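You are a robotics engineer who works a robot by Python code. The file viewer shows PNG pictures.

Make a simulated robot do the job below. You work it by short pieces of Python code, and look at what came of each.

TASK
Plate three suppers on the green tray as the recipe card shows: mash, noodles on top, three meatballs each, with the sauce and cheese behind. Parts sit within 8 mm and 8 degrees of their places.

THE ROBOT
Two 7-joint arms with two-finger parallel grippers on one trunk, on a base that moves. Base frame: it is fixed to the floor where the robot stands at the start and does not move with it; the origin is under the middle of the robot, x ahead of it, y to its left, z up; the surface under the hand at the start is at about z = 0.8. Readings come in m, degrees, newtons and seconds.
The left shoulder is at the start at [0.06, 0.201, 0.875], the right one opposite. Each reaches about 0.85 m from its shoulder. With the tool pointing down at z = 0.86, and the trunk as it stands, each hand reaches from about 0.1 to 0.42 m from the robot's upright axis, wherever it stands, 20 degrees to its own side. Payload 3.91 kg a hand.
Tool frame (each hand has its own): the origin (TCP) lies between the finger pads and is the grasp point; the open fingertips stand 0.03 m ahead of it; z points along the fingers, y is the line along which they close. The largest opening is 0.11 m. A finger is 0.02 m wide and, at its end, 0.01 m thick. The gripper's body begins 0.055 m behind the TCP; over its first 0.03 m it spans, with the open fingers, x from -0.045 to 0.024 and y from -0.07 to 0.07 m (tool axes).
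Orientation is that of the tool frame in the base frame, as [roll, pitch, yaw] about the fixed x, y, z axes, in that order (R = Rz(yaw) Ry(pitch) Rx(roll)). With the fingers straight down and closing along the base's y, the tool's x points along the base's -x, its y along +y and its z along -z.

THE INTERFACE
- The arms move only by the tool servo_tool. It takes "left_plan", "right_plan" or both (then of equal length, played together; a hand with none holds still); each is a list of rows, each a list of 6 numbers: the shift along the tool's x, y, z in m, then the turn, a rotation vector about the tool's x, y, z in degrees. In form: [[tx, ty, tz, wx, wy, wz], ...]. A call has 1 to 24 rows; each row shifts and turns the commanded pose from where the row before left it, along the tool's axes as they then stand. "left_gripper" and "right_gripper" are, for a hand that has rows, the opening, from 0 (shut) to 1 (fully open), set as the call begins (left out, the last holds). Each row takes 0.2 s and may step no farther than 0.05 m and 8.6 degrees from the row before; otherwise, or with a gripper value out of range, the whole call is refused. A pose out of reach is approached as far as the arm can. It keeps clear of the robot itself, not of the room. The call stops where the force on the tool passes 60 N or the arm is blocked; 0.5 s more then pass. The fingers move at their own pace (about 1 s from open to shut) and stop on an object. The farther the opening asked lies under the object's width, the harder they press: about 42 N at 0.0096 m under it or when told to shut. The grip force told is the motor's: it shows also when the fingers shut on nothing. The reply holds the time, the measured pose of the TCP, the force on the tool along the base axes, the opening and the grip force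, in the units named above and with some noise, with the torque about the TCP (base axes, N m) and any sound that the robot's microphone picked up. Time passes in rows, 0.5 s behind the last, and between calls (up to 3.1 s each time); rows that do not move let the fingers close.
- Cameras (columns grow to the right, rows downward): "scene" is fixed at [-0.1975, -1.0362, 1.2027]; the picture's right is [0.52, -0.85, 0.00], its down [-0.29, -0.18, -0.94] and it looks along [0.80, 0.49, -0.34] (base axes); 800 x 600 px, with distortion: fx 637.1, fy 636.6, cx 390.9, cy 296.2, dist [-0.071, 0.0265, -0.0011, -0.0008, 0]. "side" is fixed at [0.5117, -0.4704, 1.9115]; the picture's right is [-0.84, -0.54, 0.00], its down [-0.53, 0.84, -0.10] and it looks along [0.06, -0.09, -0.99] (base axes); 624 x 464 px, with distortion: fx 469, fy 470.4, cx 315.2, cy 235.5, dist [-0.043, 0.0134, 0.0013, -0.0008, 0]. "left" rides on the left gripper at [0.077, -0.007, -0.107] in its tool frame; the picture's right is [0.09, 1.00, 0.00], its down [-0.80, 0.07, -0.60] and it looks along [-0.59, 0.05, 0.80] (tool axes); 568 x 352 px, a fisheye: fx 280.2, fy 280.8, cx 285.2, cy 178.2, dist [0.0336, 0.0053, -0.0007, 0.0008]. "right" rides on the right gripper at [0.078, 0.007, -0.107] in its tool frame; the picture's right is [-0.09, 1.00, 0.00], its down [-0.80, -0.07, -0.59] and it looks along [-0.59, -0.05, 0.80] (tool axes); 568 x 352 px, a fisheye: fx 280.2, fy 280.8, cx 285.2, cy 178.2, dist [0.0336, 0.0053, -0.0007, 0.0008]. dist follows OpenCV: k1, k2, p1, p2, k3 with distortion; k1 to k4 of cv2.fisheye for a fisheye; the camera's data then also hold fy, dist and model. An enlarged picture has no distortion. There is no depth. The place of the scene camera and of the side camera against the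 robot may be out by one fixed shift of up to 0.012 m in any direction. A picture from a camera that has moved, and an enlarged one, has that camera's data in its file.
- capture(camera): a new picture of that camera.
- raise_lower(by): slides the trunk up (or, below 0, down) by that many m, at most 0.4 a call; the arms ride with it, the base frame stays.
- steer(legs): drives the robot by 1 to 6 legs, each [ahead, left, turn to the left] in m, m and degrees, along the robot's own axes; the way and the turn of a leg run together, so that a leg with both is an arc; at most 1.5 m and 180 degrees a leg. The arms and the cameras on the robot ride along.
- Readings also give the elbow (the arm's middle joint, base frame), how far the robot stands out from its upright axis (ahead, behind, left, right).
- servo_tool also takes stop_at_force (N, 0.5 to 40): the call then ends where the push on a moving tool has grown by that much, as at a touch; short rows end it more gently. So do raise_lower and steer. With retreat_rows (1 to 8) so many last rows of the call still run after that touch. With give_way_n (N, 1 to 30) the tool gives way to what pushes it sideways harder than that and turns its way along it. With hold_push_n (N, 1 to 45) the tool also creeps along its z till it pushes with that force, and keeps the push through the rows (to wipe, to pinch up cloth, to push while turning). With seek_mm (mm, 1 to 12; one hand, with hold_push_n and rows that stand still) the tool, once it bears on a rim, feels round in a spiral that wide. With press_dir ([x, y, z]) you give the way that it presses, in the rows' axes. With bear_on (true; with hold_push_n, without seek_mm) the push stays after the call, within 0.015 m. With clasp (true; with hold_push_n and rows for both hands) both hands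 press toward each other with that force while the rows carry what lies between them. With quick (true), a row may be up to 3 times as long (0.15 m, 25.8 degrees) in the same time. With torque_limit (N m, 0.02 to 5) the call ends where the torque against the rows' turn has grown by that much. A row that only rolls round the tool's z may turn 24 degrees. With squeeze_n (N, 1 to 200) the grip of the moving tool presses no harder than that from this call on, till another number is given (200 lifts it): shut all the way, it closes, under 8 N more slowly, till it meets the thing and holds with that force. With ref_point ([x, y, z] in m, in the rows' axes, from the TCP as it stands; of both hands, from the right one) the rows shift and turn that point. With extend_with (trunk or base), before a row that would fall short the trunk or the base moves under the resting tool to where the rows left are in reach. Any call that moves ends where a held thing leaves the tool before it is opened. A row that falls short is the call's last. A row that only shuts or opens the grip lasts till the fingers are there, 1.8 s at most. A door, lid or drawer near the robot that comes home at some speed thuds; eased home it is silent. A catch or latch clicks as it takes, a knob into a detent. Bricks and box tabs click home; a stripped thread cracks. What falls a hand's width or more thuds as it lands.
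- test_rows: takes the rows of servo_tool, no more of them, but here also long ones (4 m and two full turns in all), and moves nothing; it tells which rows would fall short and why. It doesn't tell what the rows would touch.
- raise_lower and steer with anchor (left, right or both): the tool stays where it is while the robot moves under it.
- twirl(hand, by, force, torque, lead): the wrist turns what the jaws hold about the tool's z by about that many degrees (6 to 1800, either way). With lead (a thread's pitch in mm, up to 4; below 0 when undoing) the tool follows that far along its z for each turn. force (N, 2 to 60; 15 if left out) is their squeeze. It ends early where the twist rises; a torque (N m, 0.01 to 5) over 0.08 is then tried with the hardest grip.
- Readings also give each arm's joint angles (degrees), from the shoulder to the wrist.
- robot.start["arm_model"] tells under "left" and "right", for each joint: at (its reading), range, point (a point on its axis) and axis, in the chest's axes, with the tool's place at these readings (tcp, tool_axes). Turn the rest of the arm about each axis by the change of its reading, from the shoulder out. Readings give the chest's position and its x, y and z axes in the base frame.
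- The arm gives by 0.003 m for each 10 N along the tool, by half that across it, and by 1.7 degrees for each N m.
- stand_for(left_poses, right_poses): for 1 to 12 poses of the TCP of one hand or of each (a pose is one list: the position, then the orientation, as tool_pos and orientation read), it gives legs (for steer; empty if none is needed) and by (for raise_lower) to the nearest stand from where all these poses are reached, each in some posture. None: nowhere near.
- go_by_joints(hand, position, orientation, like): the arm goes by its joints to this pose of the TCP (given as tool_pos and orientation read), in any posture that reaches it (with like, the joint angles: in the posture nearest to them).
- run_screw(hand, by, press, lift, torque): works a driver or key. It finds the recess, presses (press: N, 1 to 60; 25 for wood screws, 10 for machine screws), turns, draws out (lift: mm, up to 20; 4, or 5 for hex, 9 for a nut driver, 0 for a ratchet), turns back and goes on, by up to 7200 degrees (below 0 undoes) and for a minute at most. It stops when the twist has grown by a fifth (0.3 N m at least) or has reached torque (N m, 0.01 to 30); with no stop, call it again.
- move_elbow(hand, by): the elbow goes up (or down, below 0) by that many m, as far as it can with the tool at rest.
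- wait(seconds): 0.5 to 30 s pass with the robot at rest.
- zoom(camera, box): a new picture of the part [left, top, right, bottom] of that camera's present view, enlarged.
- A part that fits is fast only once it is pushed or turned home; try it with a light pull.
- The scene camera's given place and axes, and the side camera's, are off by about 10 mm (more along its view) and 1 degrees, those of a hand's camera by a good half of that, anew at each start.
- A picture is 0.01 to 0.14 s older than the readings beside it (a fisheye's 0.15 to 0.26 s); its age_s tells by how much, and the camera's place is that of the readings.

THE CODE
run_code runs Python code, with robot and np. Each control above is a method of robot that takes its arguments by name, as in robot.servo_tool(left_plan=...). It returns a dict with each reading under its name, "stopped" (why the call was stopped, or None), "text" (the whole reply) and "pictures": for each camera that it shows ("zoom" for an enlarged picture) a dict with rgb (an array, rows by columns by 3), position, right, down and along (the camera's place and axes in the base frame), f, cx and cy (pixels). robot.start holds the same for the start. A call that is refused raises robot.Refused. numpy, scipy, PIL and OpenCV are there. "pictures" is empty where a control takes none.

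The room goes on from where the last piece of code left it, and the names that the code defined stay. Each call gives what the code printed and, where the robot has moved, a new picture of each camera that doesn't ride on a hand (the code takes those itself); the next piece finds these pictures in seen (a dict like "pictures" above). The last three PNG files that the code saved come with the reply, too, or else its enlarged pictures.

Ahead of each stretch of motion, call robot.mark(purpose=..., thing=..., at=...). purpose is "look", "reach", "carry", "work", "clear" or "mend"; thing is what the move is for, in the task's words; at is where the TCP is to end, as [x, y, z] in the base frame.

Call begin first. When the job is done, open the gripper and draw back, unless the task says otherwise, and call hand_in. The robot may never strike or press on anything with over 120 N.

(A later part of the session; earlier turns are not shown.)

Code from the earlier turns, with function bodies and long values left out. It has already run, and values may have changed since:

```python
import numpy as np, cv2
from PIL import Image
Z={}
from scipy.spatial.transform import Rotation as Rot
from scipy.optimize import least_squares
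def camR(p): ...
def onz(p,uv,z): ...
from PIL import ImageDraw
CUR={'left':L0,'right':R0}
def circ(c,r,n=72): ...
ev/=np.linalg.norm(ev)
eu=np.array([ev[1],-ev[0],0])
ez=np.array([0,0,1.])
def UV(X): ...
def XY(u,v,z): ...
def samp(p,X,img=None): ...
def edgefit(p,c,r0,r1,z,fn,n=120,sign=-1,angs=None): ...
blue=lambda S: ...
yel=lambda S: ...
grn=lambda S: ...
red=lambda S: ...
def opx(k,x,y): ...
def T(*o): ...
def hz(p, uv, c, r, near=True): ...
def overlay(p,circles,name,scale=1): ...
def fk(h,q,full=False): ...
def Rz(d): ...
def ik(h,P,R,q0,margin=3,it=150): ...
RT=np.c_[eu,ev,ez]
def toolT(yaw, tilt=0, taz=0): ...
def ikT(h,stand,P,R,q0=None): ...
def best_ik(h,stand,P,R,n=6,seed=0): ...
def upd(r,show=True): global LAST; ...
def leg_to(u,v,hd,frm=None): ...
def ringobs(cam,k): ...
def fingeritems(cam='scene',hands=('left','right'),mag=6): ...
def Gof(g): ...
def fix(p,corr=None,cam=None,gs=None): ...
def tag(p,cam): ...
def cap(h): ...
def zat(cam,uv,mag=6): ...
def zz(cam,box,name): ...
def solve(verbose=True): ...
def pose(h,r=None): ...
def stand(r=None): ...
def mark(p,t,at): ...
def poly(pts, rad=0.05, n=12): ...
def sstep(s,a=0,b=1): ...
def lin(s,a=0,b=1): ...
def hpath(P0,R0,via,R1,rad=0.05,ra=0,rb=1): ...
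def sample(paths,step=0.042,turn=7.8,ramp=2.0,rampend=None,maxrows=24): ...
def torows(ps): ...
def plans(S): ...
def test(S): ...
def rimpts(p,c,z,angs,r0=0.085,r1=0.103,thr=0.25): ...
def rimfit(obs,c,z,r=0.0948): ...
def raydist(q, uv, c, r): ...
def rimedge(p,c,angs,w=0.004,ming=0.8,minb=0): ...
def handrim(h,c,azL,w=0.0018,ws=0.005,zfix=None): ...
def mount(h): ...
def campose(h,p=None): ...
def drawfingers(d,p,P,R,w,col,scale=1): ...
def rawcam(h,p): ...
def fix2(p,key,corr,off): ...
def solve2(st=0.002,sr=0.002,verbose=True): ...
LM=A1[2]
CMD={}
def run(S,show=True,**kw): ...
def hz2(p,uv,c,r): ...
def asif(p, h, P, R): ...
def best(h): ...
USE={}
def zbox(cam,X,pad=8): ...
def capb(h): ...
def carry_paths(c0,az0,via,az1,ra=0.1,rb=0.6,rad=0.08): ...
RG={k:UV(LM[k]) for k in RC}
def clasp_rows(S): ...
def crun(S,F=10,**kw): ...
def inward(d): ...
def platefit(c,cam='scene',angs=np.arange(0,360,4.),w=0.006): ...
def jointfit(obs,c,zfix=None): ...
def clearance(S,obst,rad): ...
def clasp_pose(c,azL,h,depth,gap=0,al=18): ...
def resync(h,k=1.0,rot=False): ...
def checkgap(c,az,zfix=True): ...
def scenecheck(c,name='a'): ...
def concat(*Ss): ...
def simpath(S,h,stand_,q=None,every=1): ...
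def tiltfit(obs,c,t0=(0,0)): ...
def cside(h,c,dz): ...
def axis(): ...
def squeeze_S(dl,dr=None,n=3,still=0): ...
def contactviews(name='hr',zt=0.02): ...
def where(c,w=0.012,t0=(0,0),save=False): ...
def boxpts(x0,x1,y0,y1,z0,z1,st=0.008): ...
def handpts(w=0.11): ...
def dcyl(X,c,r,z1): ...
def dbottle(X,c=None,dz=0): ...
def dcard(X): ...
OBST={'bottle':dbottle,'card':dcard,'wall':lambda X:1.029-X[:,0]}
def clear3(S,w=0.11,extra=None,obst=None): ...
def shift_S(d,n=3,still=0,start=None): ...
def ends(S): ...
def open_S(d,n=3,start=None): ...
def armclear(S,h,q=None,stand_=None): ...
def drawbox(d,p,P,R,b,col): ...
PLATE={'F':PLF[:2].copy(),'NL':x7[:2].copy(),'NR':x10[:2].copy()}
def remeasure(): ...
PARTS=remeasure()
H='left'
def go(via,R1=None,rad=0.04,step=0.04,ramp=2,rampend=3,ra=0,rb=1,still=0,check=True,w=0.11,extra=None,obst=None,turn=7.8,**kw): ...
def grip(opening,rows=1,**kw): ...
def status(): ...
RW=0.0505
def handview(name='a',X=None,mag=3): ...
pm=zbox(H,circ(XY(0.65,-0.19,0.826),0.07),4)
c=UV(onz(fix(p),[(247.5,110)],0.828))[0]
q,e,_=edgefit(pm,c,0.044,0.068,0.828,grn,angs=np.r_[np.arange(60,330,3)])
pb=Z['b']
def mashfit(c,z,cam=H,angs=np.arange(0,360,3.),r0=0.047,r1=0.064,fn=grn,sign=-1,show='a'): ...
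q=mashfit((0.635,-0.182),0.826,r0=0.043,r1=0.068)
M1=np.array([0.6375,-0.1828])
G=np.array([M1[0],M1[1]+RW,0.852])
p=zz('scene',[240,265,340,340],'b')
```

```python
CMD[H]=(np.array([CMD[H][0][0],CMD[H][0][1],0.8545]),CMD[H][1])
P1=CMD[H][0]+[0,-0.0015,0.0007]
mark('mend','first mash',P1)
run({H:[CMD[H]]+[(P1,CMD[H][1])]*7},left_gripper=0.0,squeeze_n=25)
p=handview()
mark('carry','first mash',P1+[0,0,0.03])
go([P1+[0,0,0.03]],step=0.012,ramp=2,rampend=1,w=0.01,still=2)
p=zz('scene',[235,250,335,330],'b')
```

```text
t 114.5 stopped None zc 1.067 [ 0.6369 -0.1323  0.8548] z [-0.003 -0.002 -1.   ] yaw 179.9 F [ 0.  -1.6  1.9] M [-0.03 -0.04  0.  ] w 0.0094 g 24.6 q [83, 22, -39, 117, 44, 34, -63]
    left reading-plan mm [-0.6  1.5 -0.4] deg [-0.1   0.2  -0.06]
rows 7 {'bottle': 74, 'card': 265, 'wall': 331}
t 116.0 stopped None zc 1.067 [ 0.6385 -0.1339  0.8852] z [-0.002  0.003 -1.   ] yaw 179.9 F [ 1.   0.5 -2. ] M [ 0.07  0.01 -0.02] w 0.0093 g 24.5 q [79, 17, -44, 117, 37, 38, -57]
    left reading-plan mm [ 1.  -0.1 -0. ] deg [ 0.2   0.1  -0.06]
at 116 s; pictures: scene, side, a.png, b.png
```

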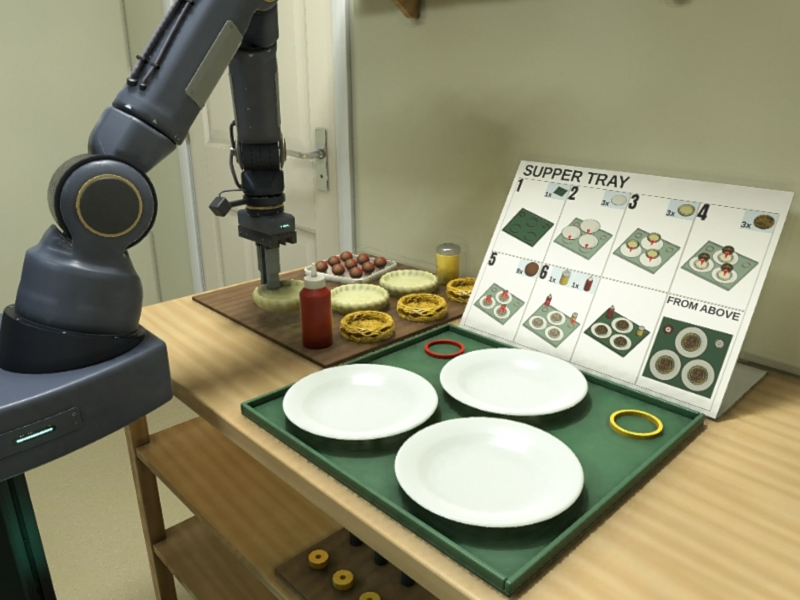

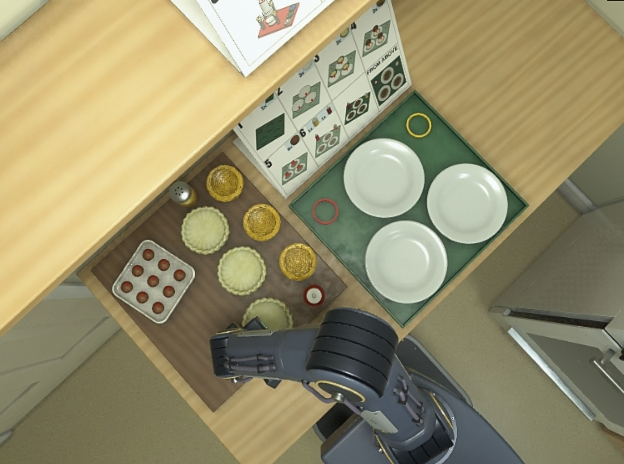

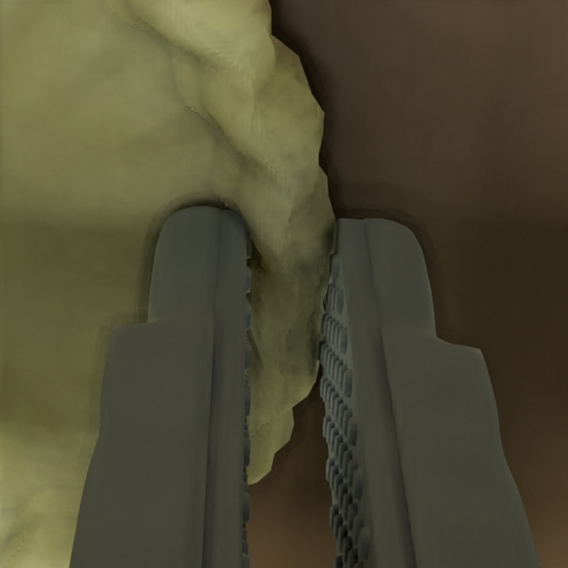

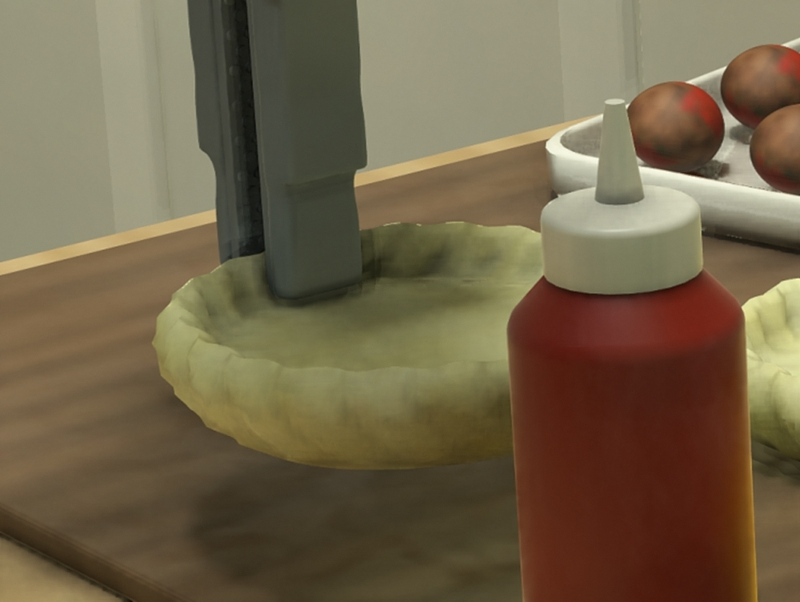

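```python
def silh(p,c,R,angs,w,fn,sign=-1,ming=0.0):
    a=np.radians(angs); rr=np.arange(R-w,R+w,0.0001)
    U=c[0]+np.cos(a)[:,None]*rr; V=c[1]+np.sin(a)[:,None]*rr
    S_,uv=samp(p,U[...,None]*eu+V[...,None]*ev+c[2]*ez); g=cv2.GaussianBlur(fn(S_),(9,1),2); d=np.gradient(g,axis=1)*sign
    j=d[:,3:-3].argmax(1)+3; i=np.arange(len(a)); o=uv[i,j]
    ok=(d[i,j]>ming)&(o[:,0]>2)&(o[:,1]>2)&(o[:,0]<p['rgb'].shape[1]-3)&(o[:,1]<p['rgb'].shape[0]-3); return o[ok]
def torusfit(obs,c,R,rho,free=(0,1,2,3,4),fs=0.0008,tp=0.1):
    x0=np.r_[c,0,0,R,rho]; free=list(free)
    def res(y):
        x=x0.copy(); x[free]=y; A=Rot.from_rotvec([x[3],x[4],0]).as_matrix(); Ab=RT@A@RT.T; out=[]
        for p,uv in obs:
            if not len(uv): continue
            q=fix(p); cb=RT@x[:3]; q['position']=cb+Ab.T@(q['position']-cb); q['right'],q['down'],q['along']=camR(q)@Ab
            out.append(raydist(q,uv,x[:3],x[5]-x[6])-x[6])
        return np.concatenate(out)
    f=least_squares(res,x0[free],loss='cauchy',f_scale=fs,x_scale=np.array([0.001]*3+[0.02]*2+[0.001]*2)[free]); x=x0.copy(); x[free]=f.x
    print('torus',x[:3].round(4),'tilt',np.degrees(x[3:5]).round(1),x[5:].round(4),(np.abs(f.fun)<2*fs).sum(),'/',len(f.fun)); return x,f.fun
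def showobs(obs,e,name='a',tol=0.0016):
    k=0; ims=[]
    for p,uv in obs:
        im=Image.fromarray(p['rgb']); d=ImageDraw.Draw(im)
        for u,v in uv: d.ellipse([u-2,v-2,u+2,v+2],fill='red' if abs(e[k])<tol else 'blue'); k+=1
        ims.append(np.array(im.resize((int(im.width*450/im.height),450))))
    Image.fromarray(np.hstack(ims)).save(name+'.png')
def zc_(cam,c,r):
    if cam==H: capb(H)
    p=zbox(cam,circ(XY(*c),r),5); USE.clear(); return p
# calibrate the outline model on the third mash at rest
c=np.r_[PARTS['mash3'][:2],0.828]
ps=zc_('scene',c,0.075); pd=zc_('side',c,0.07)
obs=[(pd,silh(pd,c,0.0556,np.arange(0,360,3.),0.007,grn)),(ps,silh(ps,c,0.064,np.arange(-25,110,3.),0.016,grn))]
xm,e=torusfit(obs,c,0.0556,0.005,free=(0,1,2,5)); showobs(obs,e,'a')
c=np.array([CMD[H][0][0],CMD[H][0][1]-RW,xm[2]+0.03])
ph=zc_(H,c,0.068); ps=zc_('scene',c,0.075); pd=zc_('side',c,0.07)
obs=[(ph,silh(ph,c,0.0556,np.arange(100,350,3.),0.008,grn)),(ps,silh(ps,c,0.064,np.arange(0,150,3.),0.016,grn)),(pd,silh(pd,c,0.0556,np.arange(-120,20,3.),0.007,grn))]
xh,e=torusfit(obs,c,xm[5],0.005); showobs(obs,e,'b'); print('offset from TCP',xh[:3]-CMD[H][0])
```

```text
torus [ 0.8935 -0.2163  0.8286] tilt [0. 0.] [0.0557 0.005 ] 150 / 165
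torus [ 0.6369 -0.1836  0.8579] tilt [ 0.6 -0.6] [0.0557 0.005 ] 144 / 181
offset from TCP [-0.0006 -0.0498 -0.0273]
at 116 s; pictures: a.png, b.png
```

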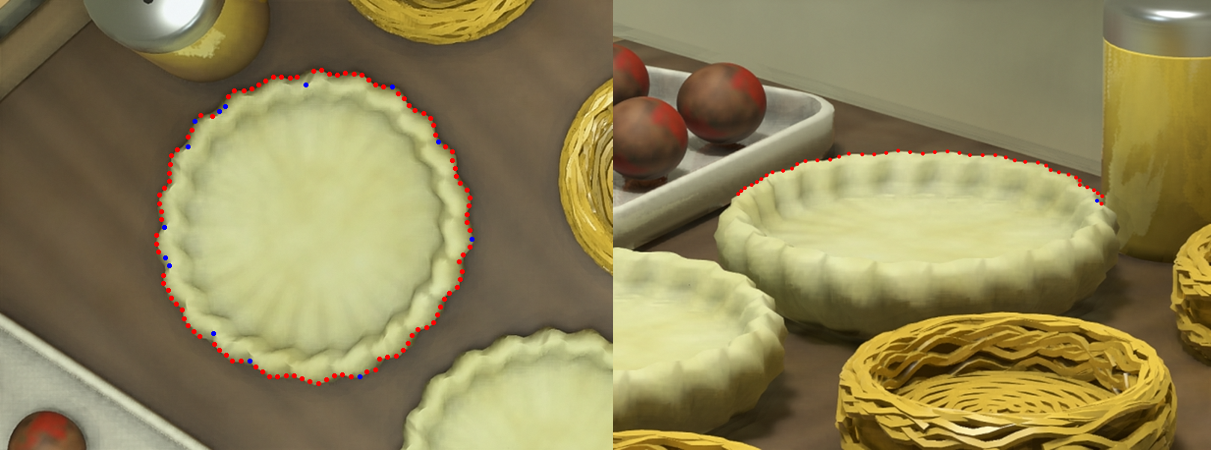

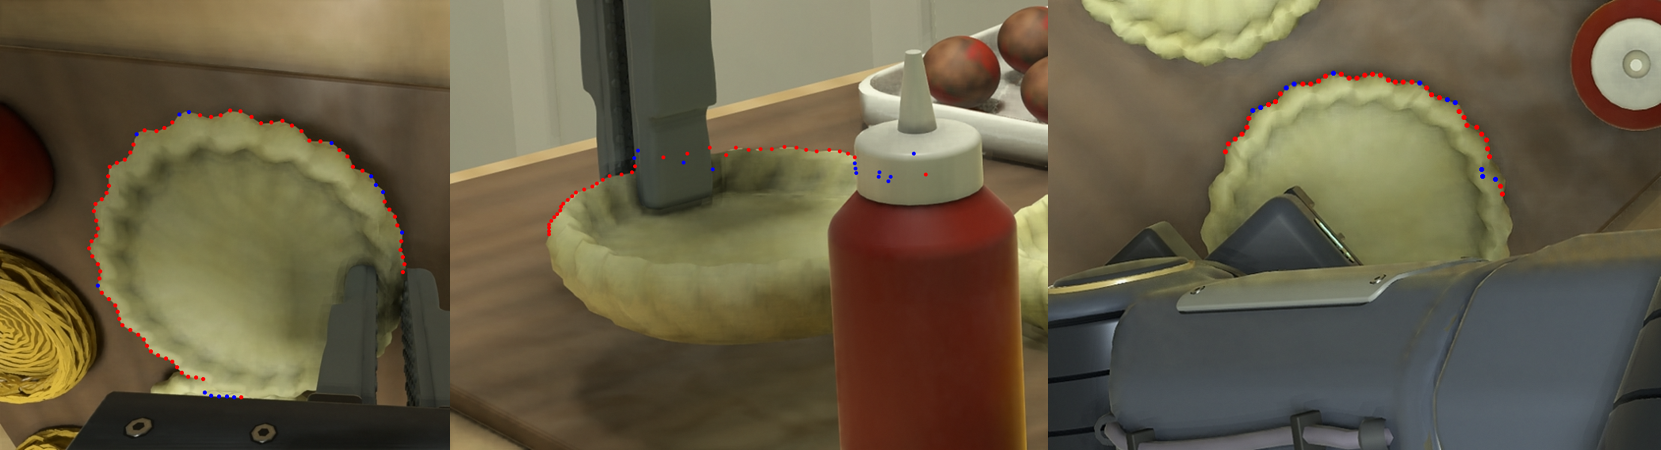

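```python
def heldpts(off,r,z0,z1):
    # points of an upright cylinder at offset off (table axes) from the TCP, in the tool frame
    X=np.vstack([circ((off[0],off[1],z),r,36) for z in np.linspace(z0,z1,3)]); return X@CMD[H][1]
OFF=xh[:3]-CMD[H][0]; EX=heldpts(OFF,0.057,-0.049,-0.022)
ZPF=0.8105
T=np.array([*(PLATE['F']-OFF[:2]),ZPF+0.0489])
mark('carry','first mash',T)
go([(0.665,-0.145,0.90),(0.735,-0.20,0.90),(0.735,-0.32,0.90),(T[0],T[1],0.895),T+[0,0,0.008]],rad=[0.02,0.05,0.06,(0.05,0.02)],step=0.034,ramp=3,rampend=4,w=0.01,extra=EX)
def mashheld(show='b'):
    c=CMD[H][0]+OFF
    ph=zc_(H,c,0.068); ps=zc_('scene',c,0.075); pd=zc_('side',c,0.07)
    obs=[(ph,silh(ph,c,0.0556,np.arange(100,350,3.),0.008,yel)),(ps,silh(ps,c,0.060,np.arange(-60,150,3.),0.014,yel)),(pd,silh(pd,c,0.0556,np.arange(0,360,3.),0.007,yel,ming=0.4))]
    x,e=torusfit(obs,c,0.0557,0.005); showobs(obs,e,show); print('offset',x[:3]-CMD[H][0]); return x
x=mashheld(); print('error mm',(x[:2]-PLATE['F'])*1000)
```

```text
rows 19 {'bottle': 35, 'card': 55, 'wall': 234}
t 120.7 stopped None zc 1.068 [ 0.7011 -0.5559  0.8678] z [ 0.    -0.002 -1.   ] yaw -180.0 F [-0.4 -0.5 -1.2] M [ 0.08  0.   -0.01] w 0.0093 g 24.9 q [22, 39, -46, 89, 22, 46, 21]
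    left reading-plan mm [-0.1  0.   0.4] deg [-0.1  -0.    0.04]
torus [ 0.7002 -0.6049  0.8402] tilt [-1.1 -0.8] [0.0557 0.005 ] 154 / 197
offset [-0.0011 -0.0489 -0.0272]
error mm [-0.4634  0.8458]
at 121 s; pictures: scene, side, b.png
```

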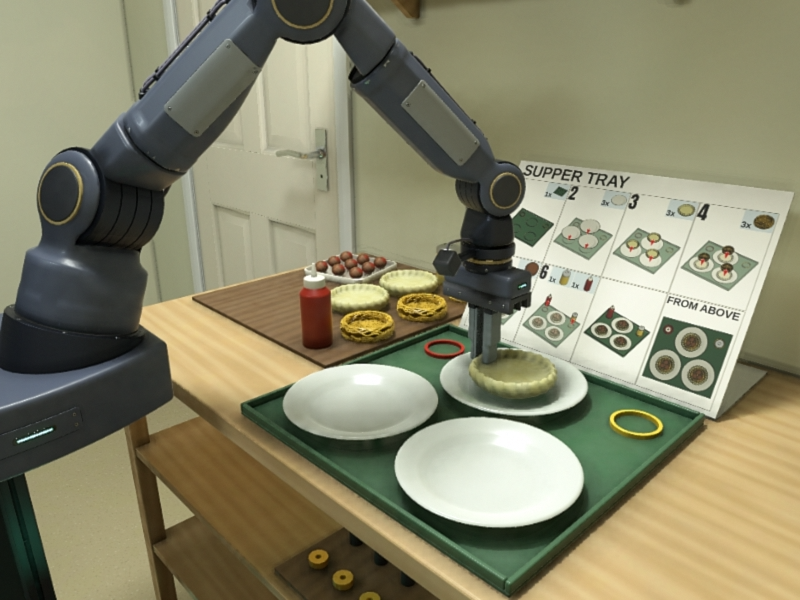

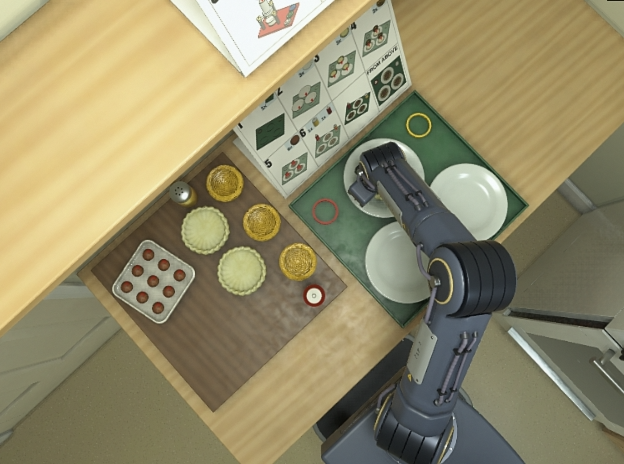

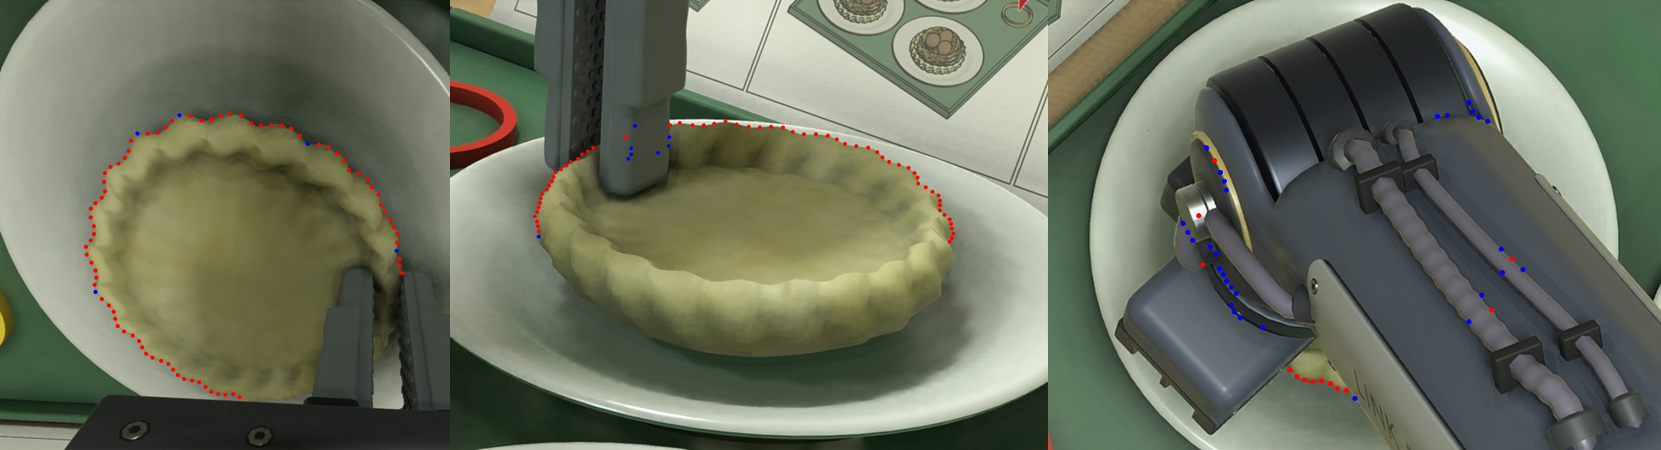

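```python
def touch(P1,F=2.5,step=0.004):
    P0=CMD[H][0].copy()
    r=go([P1],step=step,ramp=0,rampend=0,check=False,stop_at_force=F)
    if r['stopped']:
        cap(H); z=(pose(H)[0][2]+campose(H)[0][2])/2; t=np.clip((z-P0[2])/(P1[2]-P0[2]),0,1)
        CMD[H]=(P0+t*(P1-P0),CMD[H][1]); print('touched at',CMD[H][0])
    return r
TGT={k:(PLATE[k]+RG['ring'+k][:2])/2 for k in PLATE}
d=TGT['F']-x[:2]
P1=CMD[H][0]+[d[0],d[1],-0.003]
go([P1],step=0.004,ramp=0,rampend=0,check=False) if False else None
r=touch(CMD[H][0]+[d[0]*1.4,d[1]*1.4,-0.012])
mark('clear','first mash',CMD[H][0])
grip(0.26,1)
x=mashheld()
```

```text
t 122.2 stopped stopped in row 4 (left hand): the force on the tool changed by as much as was asked; the commanded pose now lies on the row's line, as far along as the tool got zc 1.068 [ 0.7024 -0.5578  0.8587] z [-0.002 -0.002 -1.   ] yaw -180.0 F [ 0.7 -1.  -1.2] M [ 0.1   0.02 -0.03] w 0.0093 g 25.6 q [23, 40, -45, 88, 22, 45, 21]
   ["stopped in row 4 (left hand): the force on the tool changed by as much as was asked; the commanded pose now lies on the row's line, as far along as the tool got"]
    left reading-plan mm [0.5 0.  3.3] deg [-0.1   0.1   0.04]
touched at [ 0.7017 -0.5573  0.8588]
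t 123.2 stopped None zc 1.068 [ 0.7017 -0.5574  0.8585] z [-0.002 -0.    -1.   ] yaw -180.0 F [-0.7 -0.6  0.2] M [ 0.   -0.01 -0.02] w 0.0287 g 0.0 q [22, 40, -45, 88, 22, 45, 21]
    left reading-plan mm [ 0.  -0.2 -0.3] deg [-0.    0.1   0.04]
torus [ 0.7008 -0.6063  0.8318] tilt [-1.2 -0.1] [0.0557 0.005 ] 152 / 201
offset [-0.0009 -0.049  -0.027 ]
at 123 s; pictures: scene, side, b.png
```

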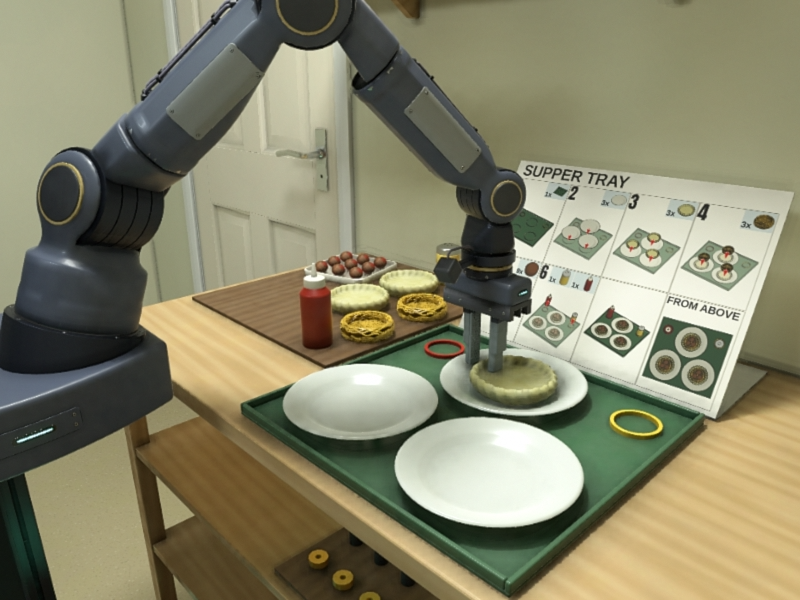

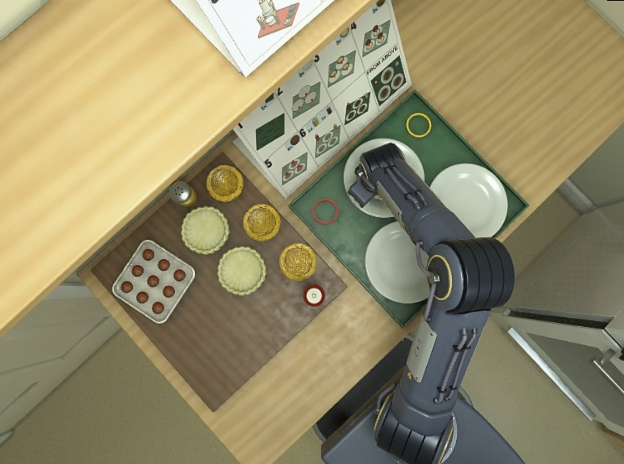

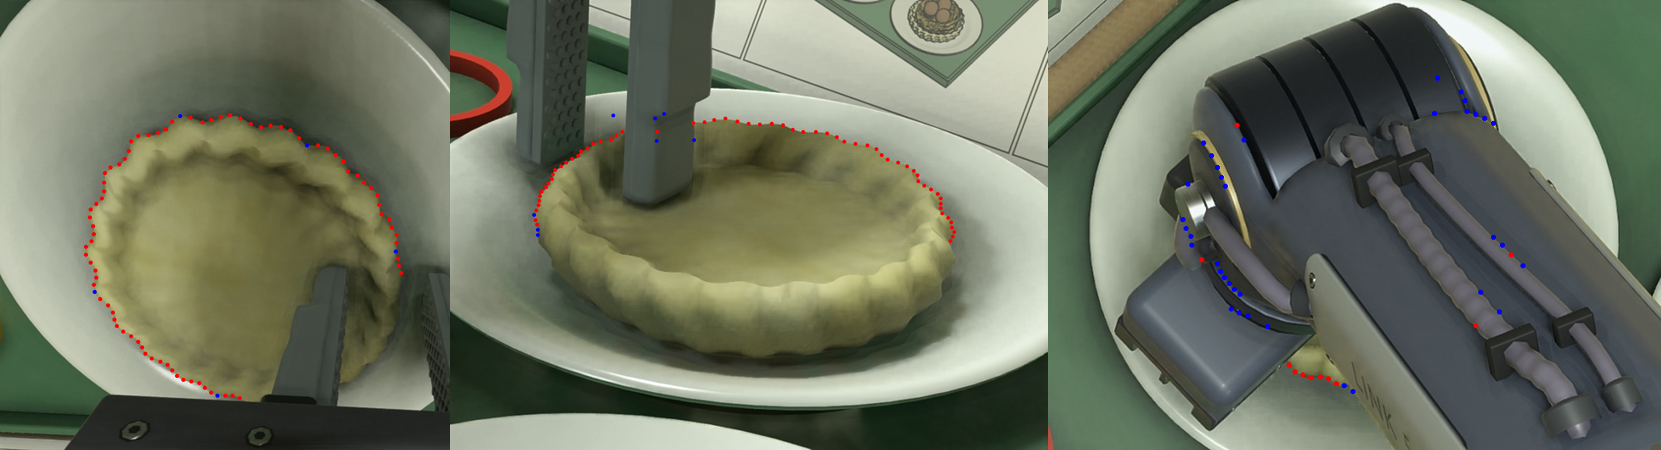

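```python
RW=0.0497; ZM=0.8556
m=PARTS['mash2']; G=np.array([m[0],m[1]+RW,ZM]); P0=CMD[H][0]
mark('reach','second mash',G)
go([P0+[0,0,0.035],(0.735,-0.33,0.90),G+[0,0,0.04],G],rad=[(0.018,0.04),0.08,(0.04,0.02)],step=0.038,ramp=2,rampend=6,w=0.03,still=1)
p=handview()
```

```text
rows 18 {'bottle': 58, 'card': 105, 'wall': 203}
t 127.4 stopped None zc 1.068 [ 0.7658 -0.1659  0.8557] z [-0.002 -0.002 -1.   ] yaw -180.0 F [ 0.8  0.1 -0.7] M [0.03 0.02 0.02] w 0.0287 g 0.0 q [79, 32, -38, 92, 36, 46, -40]
    left reading-plan mm [-0.7  0.2  0.1] deg [-0.1   0.1   0.04]
at 127 s; pictures: scene, side, a.png
```

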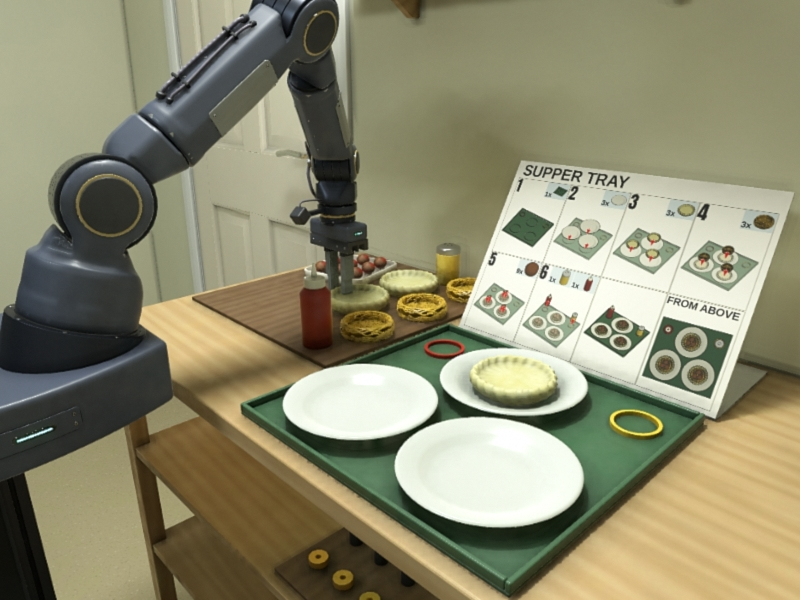

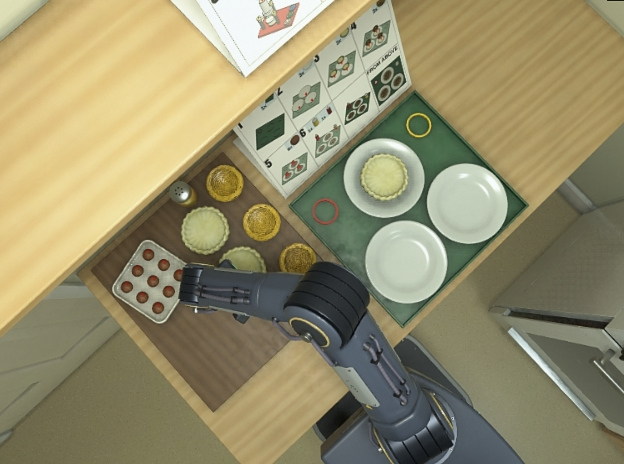

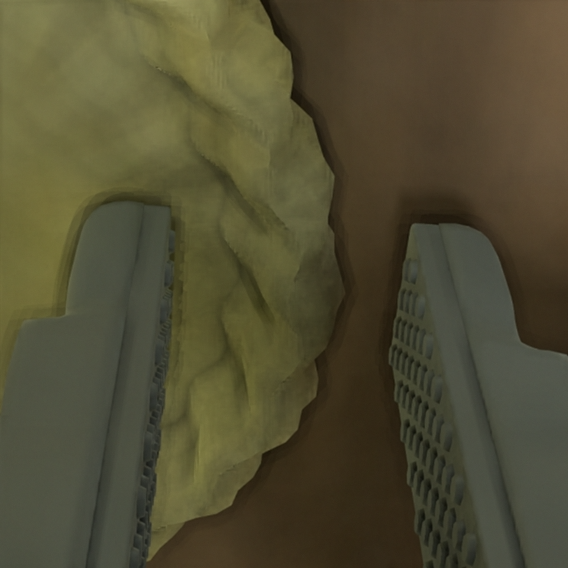

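```python
def close(N,label,wmin,wmax,rows=1):
    mark('work',label,CMD[H][0])
    r=grip(0.0,rows,squeeze_n=N); w=r[H+'_width']
    if r[H+'_finger_force']<0.7*N: r=grip(0.0,2); w=r[H+'_width']
    assert wmin<w<wmax,w
    return w
close(25,'second mash',0.006,0.014)
OFF=np.array([-0.0005,-0.0493,-0.027]); EX=heldpts(OFF,0.057,-0.049,-0.022); P0=CMD[H][0]
T=np.array([*(TGT['NR']-OFF[:2]),0.8592])
mark('carry','second mash',T)
go([P0+[0,0,0.045],(0.735,-0.34,0.902),(T[0],T[1],0.897),T+[0,0,0.008]],rad=[(0.015,0.04),0.09,(0.05,0.02)],step=0.036,ramp=3,rampend=4,w=0.01,extra=EX)
x=mashheld(); print('error mm',(x[:2]-TGT['NR'])*1000)
```

```text
t 128.7 stopped None zc 1.068 [ 0.7666 -0.1665  0.8542] z [-0.     0.003 -1.   ] yaw -180.0 F [0.7 0.5 0.9] M [-0.07  0.02  0.03] w 0.0093 g 25.1 q [78, 32, -38, 93, 36, 46, -40]
    left reading-plan mm [ 0.2 -0.4 -1.4] deg [0.2  0.   0.04]
rows 21 {'bottle': 55, 'card': 58, 'wall': 203}
t 133.9 stopped None zc 1.07 [ 0.5253 -0.6574  0.8664] z [ 0.002 -0.002 -1.   ] yaw 179.9 F [-0.6 -0.1 -1.7] M [ 0.1  -0.    0.01] w 0.0093 g 25.2 q [-6, 43, -46, 97, 18, 40, 49]
    left reading-plan mm [ 0.2  0.  -0.8] deg [-0.1  -0.1  -0.06]
torus [ 0.5248 -0.7064  0.8398] tilt [-2.  -0.5] [0.0557 0.005 ] 188 / 224
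offset [-0.0004 -0.049  -0.0274]
error mm [0.0997 0.2837]
at 134 s; pictures: scene, side, b.png
```

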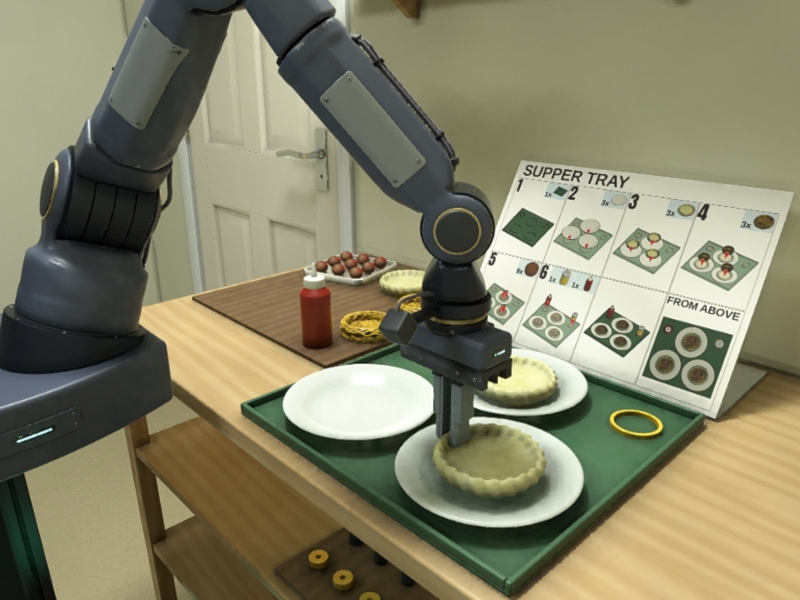

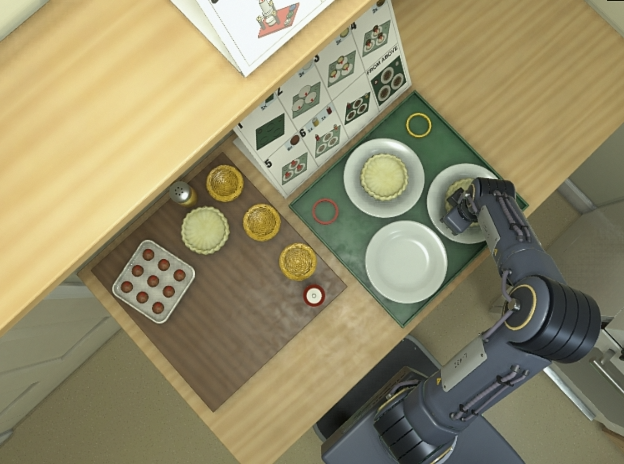

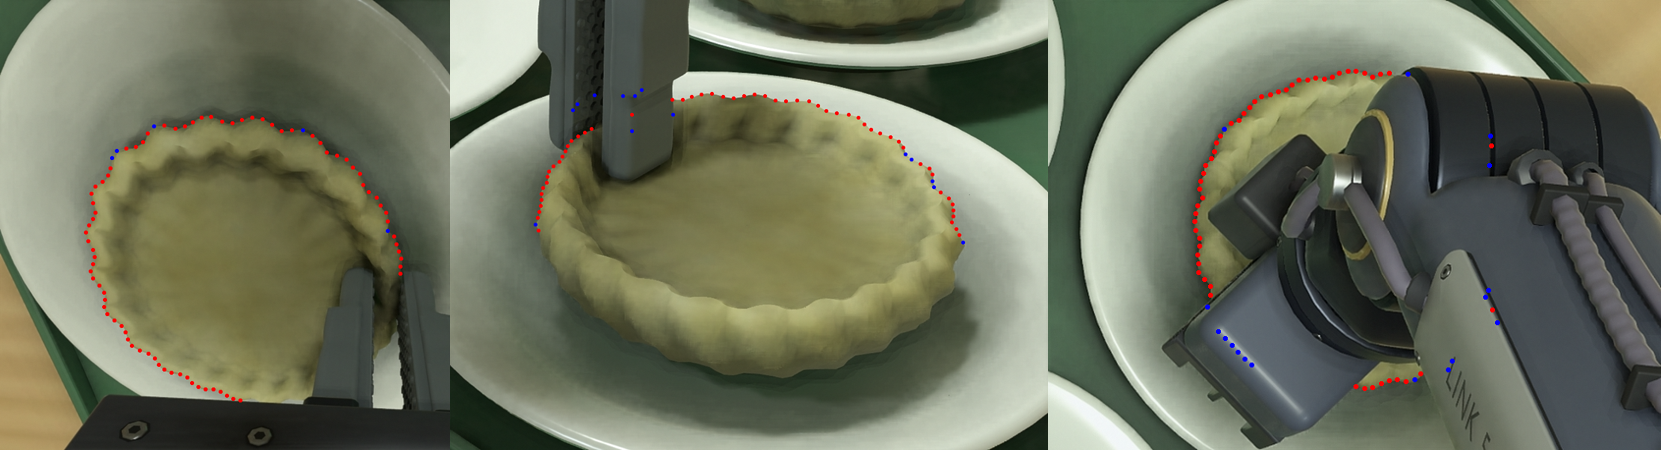

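```python
CHE=UV(LM['cheese'])[:2]; OBST['cheese']=lambda X:dcyl(X,CHE,0.0245,0.888)
d=TGT['NR']-x[:2]
go([CMD[H][0]+[d[0],d[1],0.8317-x[2]]],step=0.004,ramp=0,rampend=1,check=False)
mark('clear','second mash',CMD[H][0]); grip(0.26,1)
G=np.array([0.8937,-0.2162+RW,ZM]); P0=CMD[H][0]
mark('reach','third mash',G)
go([P0+[0,0,0.04],(0.75,-0.33,0.902),G+[0,0,0.04],G],rad=[(0.02,0.05),0.1,(0.04,0.02)],step=0.04,ramp=2,rampend=6,w=0.03,still=1)
p=handview()
```

```text
t 134.8 stopped None zc 1.07 [ 0.5256 -0.6579  0.8588] z [ 0.002 -0.002 -1.   ] yaw 179.9 F [-0.5  0.8 -1.9] M [ 0.09 -0.02  0.03] w 0.0093 g 25.1 q [-5, 44, -45, 97, 19, 40, 48]
    left reading-plan mm [ 0.5 -0.3 -0.3] deg [-0.1  -0.1  -0.06]
t 135.5 stopped None zc 1.07 [ 0.526  -0.6575  0.859 ] z [ 0.002 -0.    -1.   ] yaw 179.9 F [-0.5  0.5  1.1] M [0.01 0.03 0.03] w 0.0285 g 0.1 q [-5, 44, -45, 97, 19, 40, 48]
    left reading-plan mm [ 0.9  0.2 -0.1] deg [-0.   -0.1  -0.06]
rows 23 {'bottle': 65, 'card': 77, 'wall': 75, 'cheese': 30}
t 141.2 stopped None zc 1.068 [ 0.8927 -0.1667  0.8557] z [-0.    -0.002 -1.   ] yaw 179.9 F [-0.7  0.1  0. ] M [ 0.    0.02 -0.01] w 0.0285 g 0.0 q [85, 48, -37, 57, 36, 65, -28]
    left reading-plan mm [-1.  -0.2  0.1] deg [-0.1   0.   -0.06]
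at 141 s; pictures: scene, side, a.png
```

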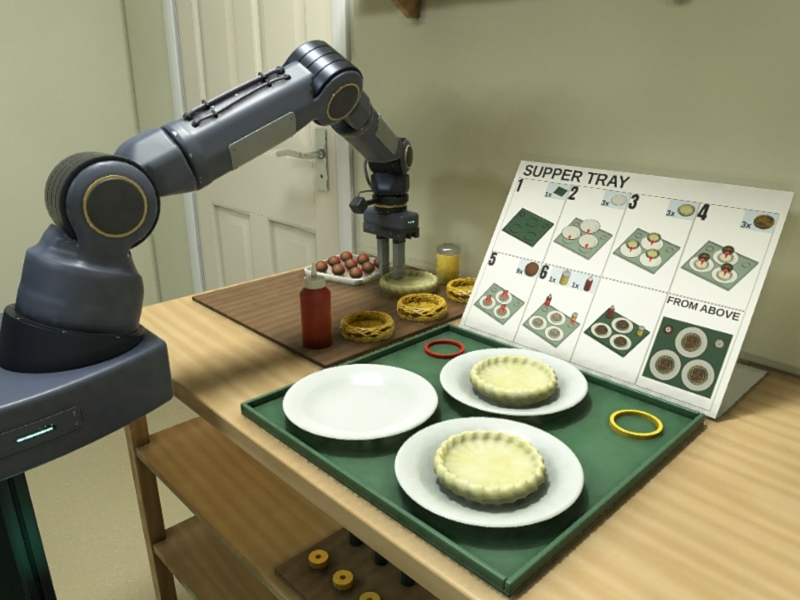

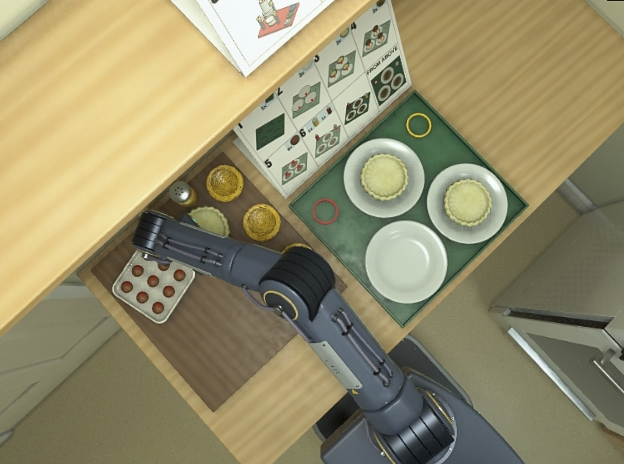

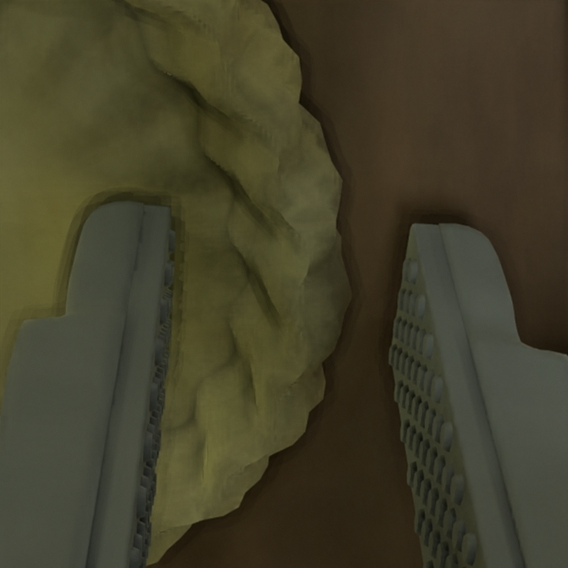

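```python
close(25,'third mash',0.006,0.014)
EX=heldpts(OFF,0.057,-0.049,-0.022); P0=CMD[H][0]
T=np.array([*(TGT['NL']-OFF[:2]),0.8592])
via=[P0+[0,0,0.045],(0.715,-0.375,0.902),(T[0],T[1],0.897),T+[0,0,0.008]]; rad=[(0.015,0.04),0.07,(0.05,0.02)]
S=sample({H:hpath(*CMD[H],via,CMD[H][1],rad=rad)},step=0.032,ramp=3,rampend=6); test(S); print(clear3(S,0.01,EX))
m_,qs=armclear(S,H); print(m_); print(qs.round()[::2])
```

```text
t 143.0 stopped None zc 1.068 [ 0.8927 -0.1666  0.8559] z [ 0.    -0.002 -1.   ] yaw -179.9 F [ 0.3  0.6 -0.3] M [-0.03 -0.08  0.06] w 0.0097 g 26.1 q [85, 48, -37, 56, 36, 65, -28]
    left reading-plan mm [-1.  -0.1  0.3] deg [-0.1  -0.    0.14]
22 rows: every row is in reach
{'bottle': 35, 'card': 29, 'wall': 75, 'cheese': 11}
{'bottle': 136, 'card': 145, 'wall': 75, 'cheese': 134}
[[ 85.  48. -37.  57.  36.  65. -28.   0.]
 [ 85.  46. -38.  57.  36.  67. -27.   0.]
 [ 78.  39. -40.  66.  33.  64. -26.   0.]
 [ 68.  33. -42.  80.  30.  57. -23.   0.]
 [ 57.  28. -44.  90.  26.  51. -17.   0.]
 [ 46.  24. -46.  99.  22.  45.  -8.   0.]
 [ 33.  20. -49. 108.  17.  40.   2.   0.]
 [ 20.  16. -53. 117.  10.  35.  14.   0.]
 [  5.  14. -57. 125.   3.  30.  28.   0.]
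 [ -6.  15. -60. 130.   1.  27.  39.   0.]
 [ -4.  19. -55. 132.   5.  22.  39.   0.]
 [ -0.  21. -51. 132.   7.  20.  37.   0.]]
at 143 s; pictures: scene, side
```

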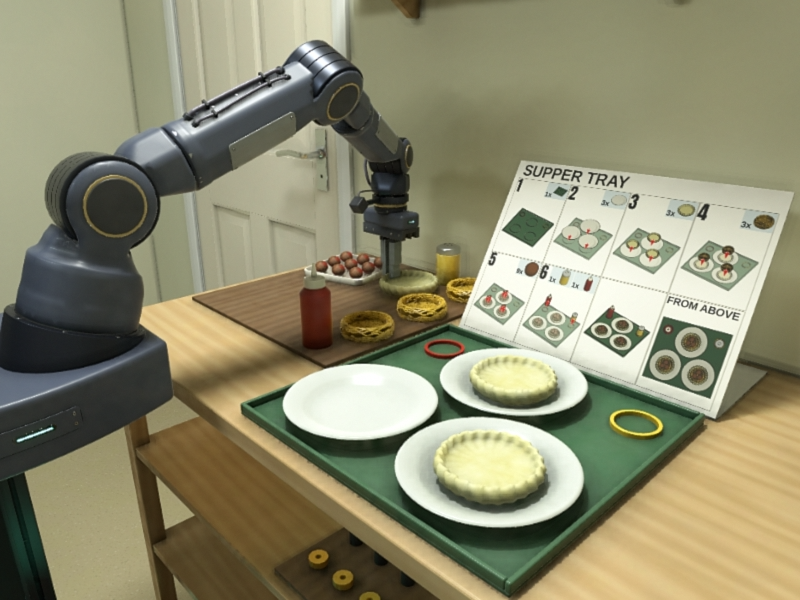

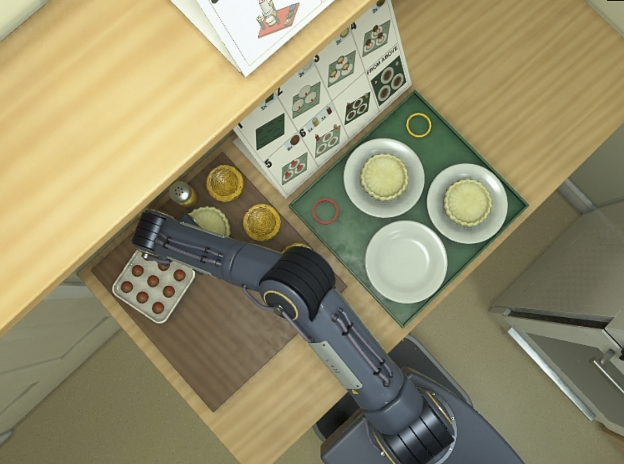

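```python
mark('carry','third mash',T); run(S)
x=mashheld(); print('error mm',(x[:2]-TGT['NL'])*1000)
```

```text
t 147.8 stopped None zc 1.068 [ 0.5251 -0.4594  0.866 ] z [-0.002  0.003 -1.   ] yaw -180.0 F [-0.2 -0.1 -1.5] M [ 0.1 -0.   0. ] w 0.0096 g 26.3 q [0, 21, -52, 131, 9, 20, 35]
    left reading-plan mm [-0.1 -1.8 -1.2] deg [0.2  0.1  0.04]
torus [ 0.5244 -0.5075  0.8384] tilt [-0.3 -0.6] [0.0557 0.005 ] 196 / 241
offset [-0.0008 -0.0498 -0.0288]
error mm [-0.2723 -0.5289]
at 148 s; pictures: scene, side, b.png
```

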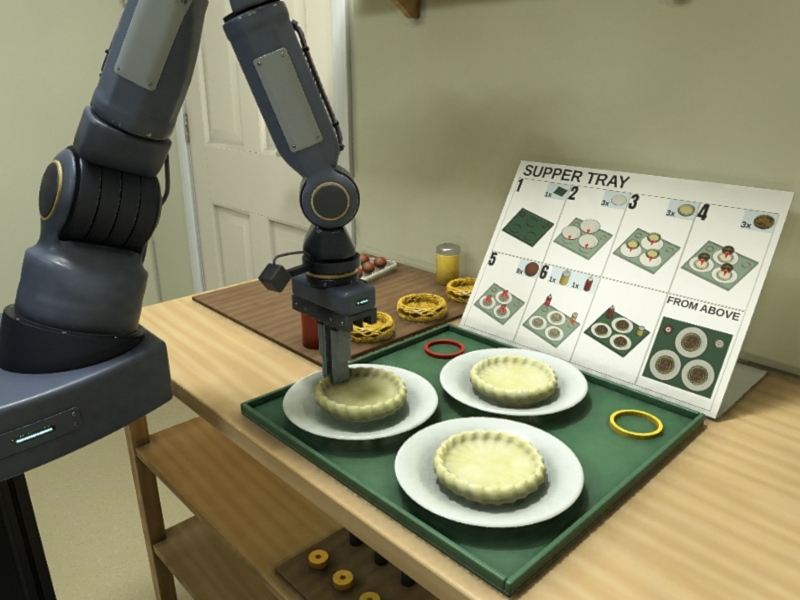

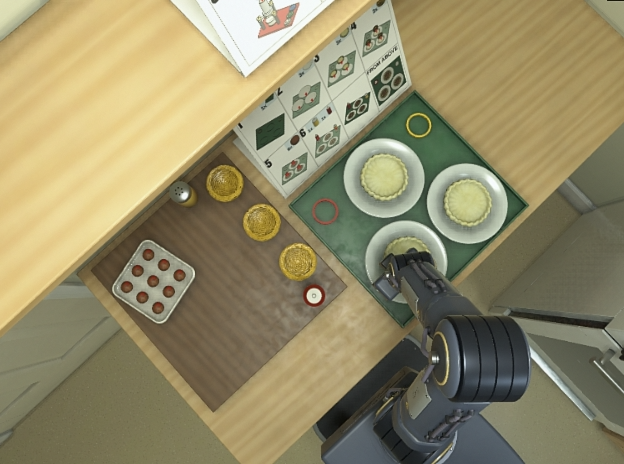

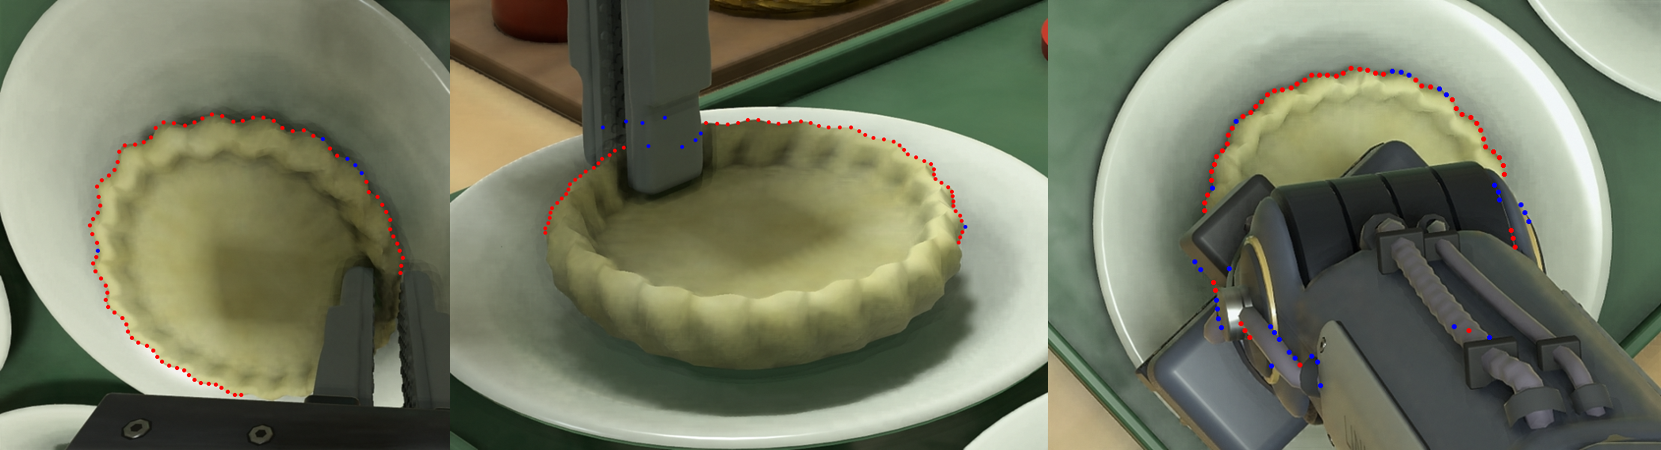

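```python
d=TGT['NL']-x[:2]
go([CMD[H][0]+[d[0],d[1],0.8315-x[2]]],step=0.004,ramp=0,rampend=1,check=False)
mark('clear','third mash',CMD[H][0]); grip(0.26,1)
RN=0.0367
def dirv(a): return np.array([np.cos(np.radians(a)),np.sin(np.radians(a)),0])
G=np.r_[PARTS['nest1'][:2],0.852]+RN*dirv(45); P0=CMD[H][0]
mark('reach','first noodle nest',G)
go([P0+[0,0,0.045],(0.70,-0.41,0.905),G+[0,0,0.05],G+[0,0,0.016]],toolT(135),rad=[(0.02,0.04),0.06,(0.04,0.02)],step=0.032,ramp=2,rampend=4,ra=0.1,rb=0.85,w=0.03)
def nestedge(cam,c,angs=np.arange(0,360,3.),R=0.0435,w=0.007,fn=yel,ming=0.3):
    p=zc_(cam,c,0.056); return p,silh(p,c,R,angs,w,fn,ming=ming)
c=np.r_[PARTS['nest1'][:2],0.824]
obs=[nestedge(H,c)]; xn,e=torusfit(obs,c,0.0435,0.008,free=(0,1),fs=0.0005); showobs(obs,e,'a',0.001)
```

```text
t 149.2 stopped None zc 1.068 [ 0.5256 -0.4582  0.8593] z [-0.003  0.002 -1.   ] yaw -180.0 F [-0.4 -0.5 -1.5] M [0.09 0.05 0.03] w 0.0096 g 25.9 q [3, 22, -49, 131, 10, 19, 34]
    left reading-plan mm [ 0.1 -1.  -1. ] deg [0.1  0.2  0.04]
t 150.0 stopped None zc 1.068 [ 0.5253 -0.4583  0.8595] z [-0.     0.002 -1.   ] yaw -180.0 F [0.1 0.  0.2] M [-0.01  0.02  0.02] w 0.0288 g 0.1 q [3, 22, -49, 131, 10, 19, 34]
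    left reading-plan mm [-0.1 -1.1 -0.8] deg [0.1  0.   0.04]
rows 14 {'bottle': 34, 'card': 122, 'wall': 228, 'cheese': 167}
t 153.3 stopped None zc 1.068 [ 0.7207 -0.299   0.8669] z [-0.004  0.001 -1.   ] yaw 135.2 F [0.  0.  0.1] M [-0.01  0.03 -0.01] w 0.0288 g 0.1 q [58, 23, -36, 106, 22, 37, -59]
    left reading-plan mm [ 1.2 -0.1 -1.1] deg [0.07 0.21 0.24]
torus [ 0.6927 -0.3256  0.824 ] tilt [0. 0.] [0.0435 0.008 ] 84 / 110
at 153 s; pictures: scene, side, a.png
```

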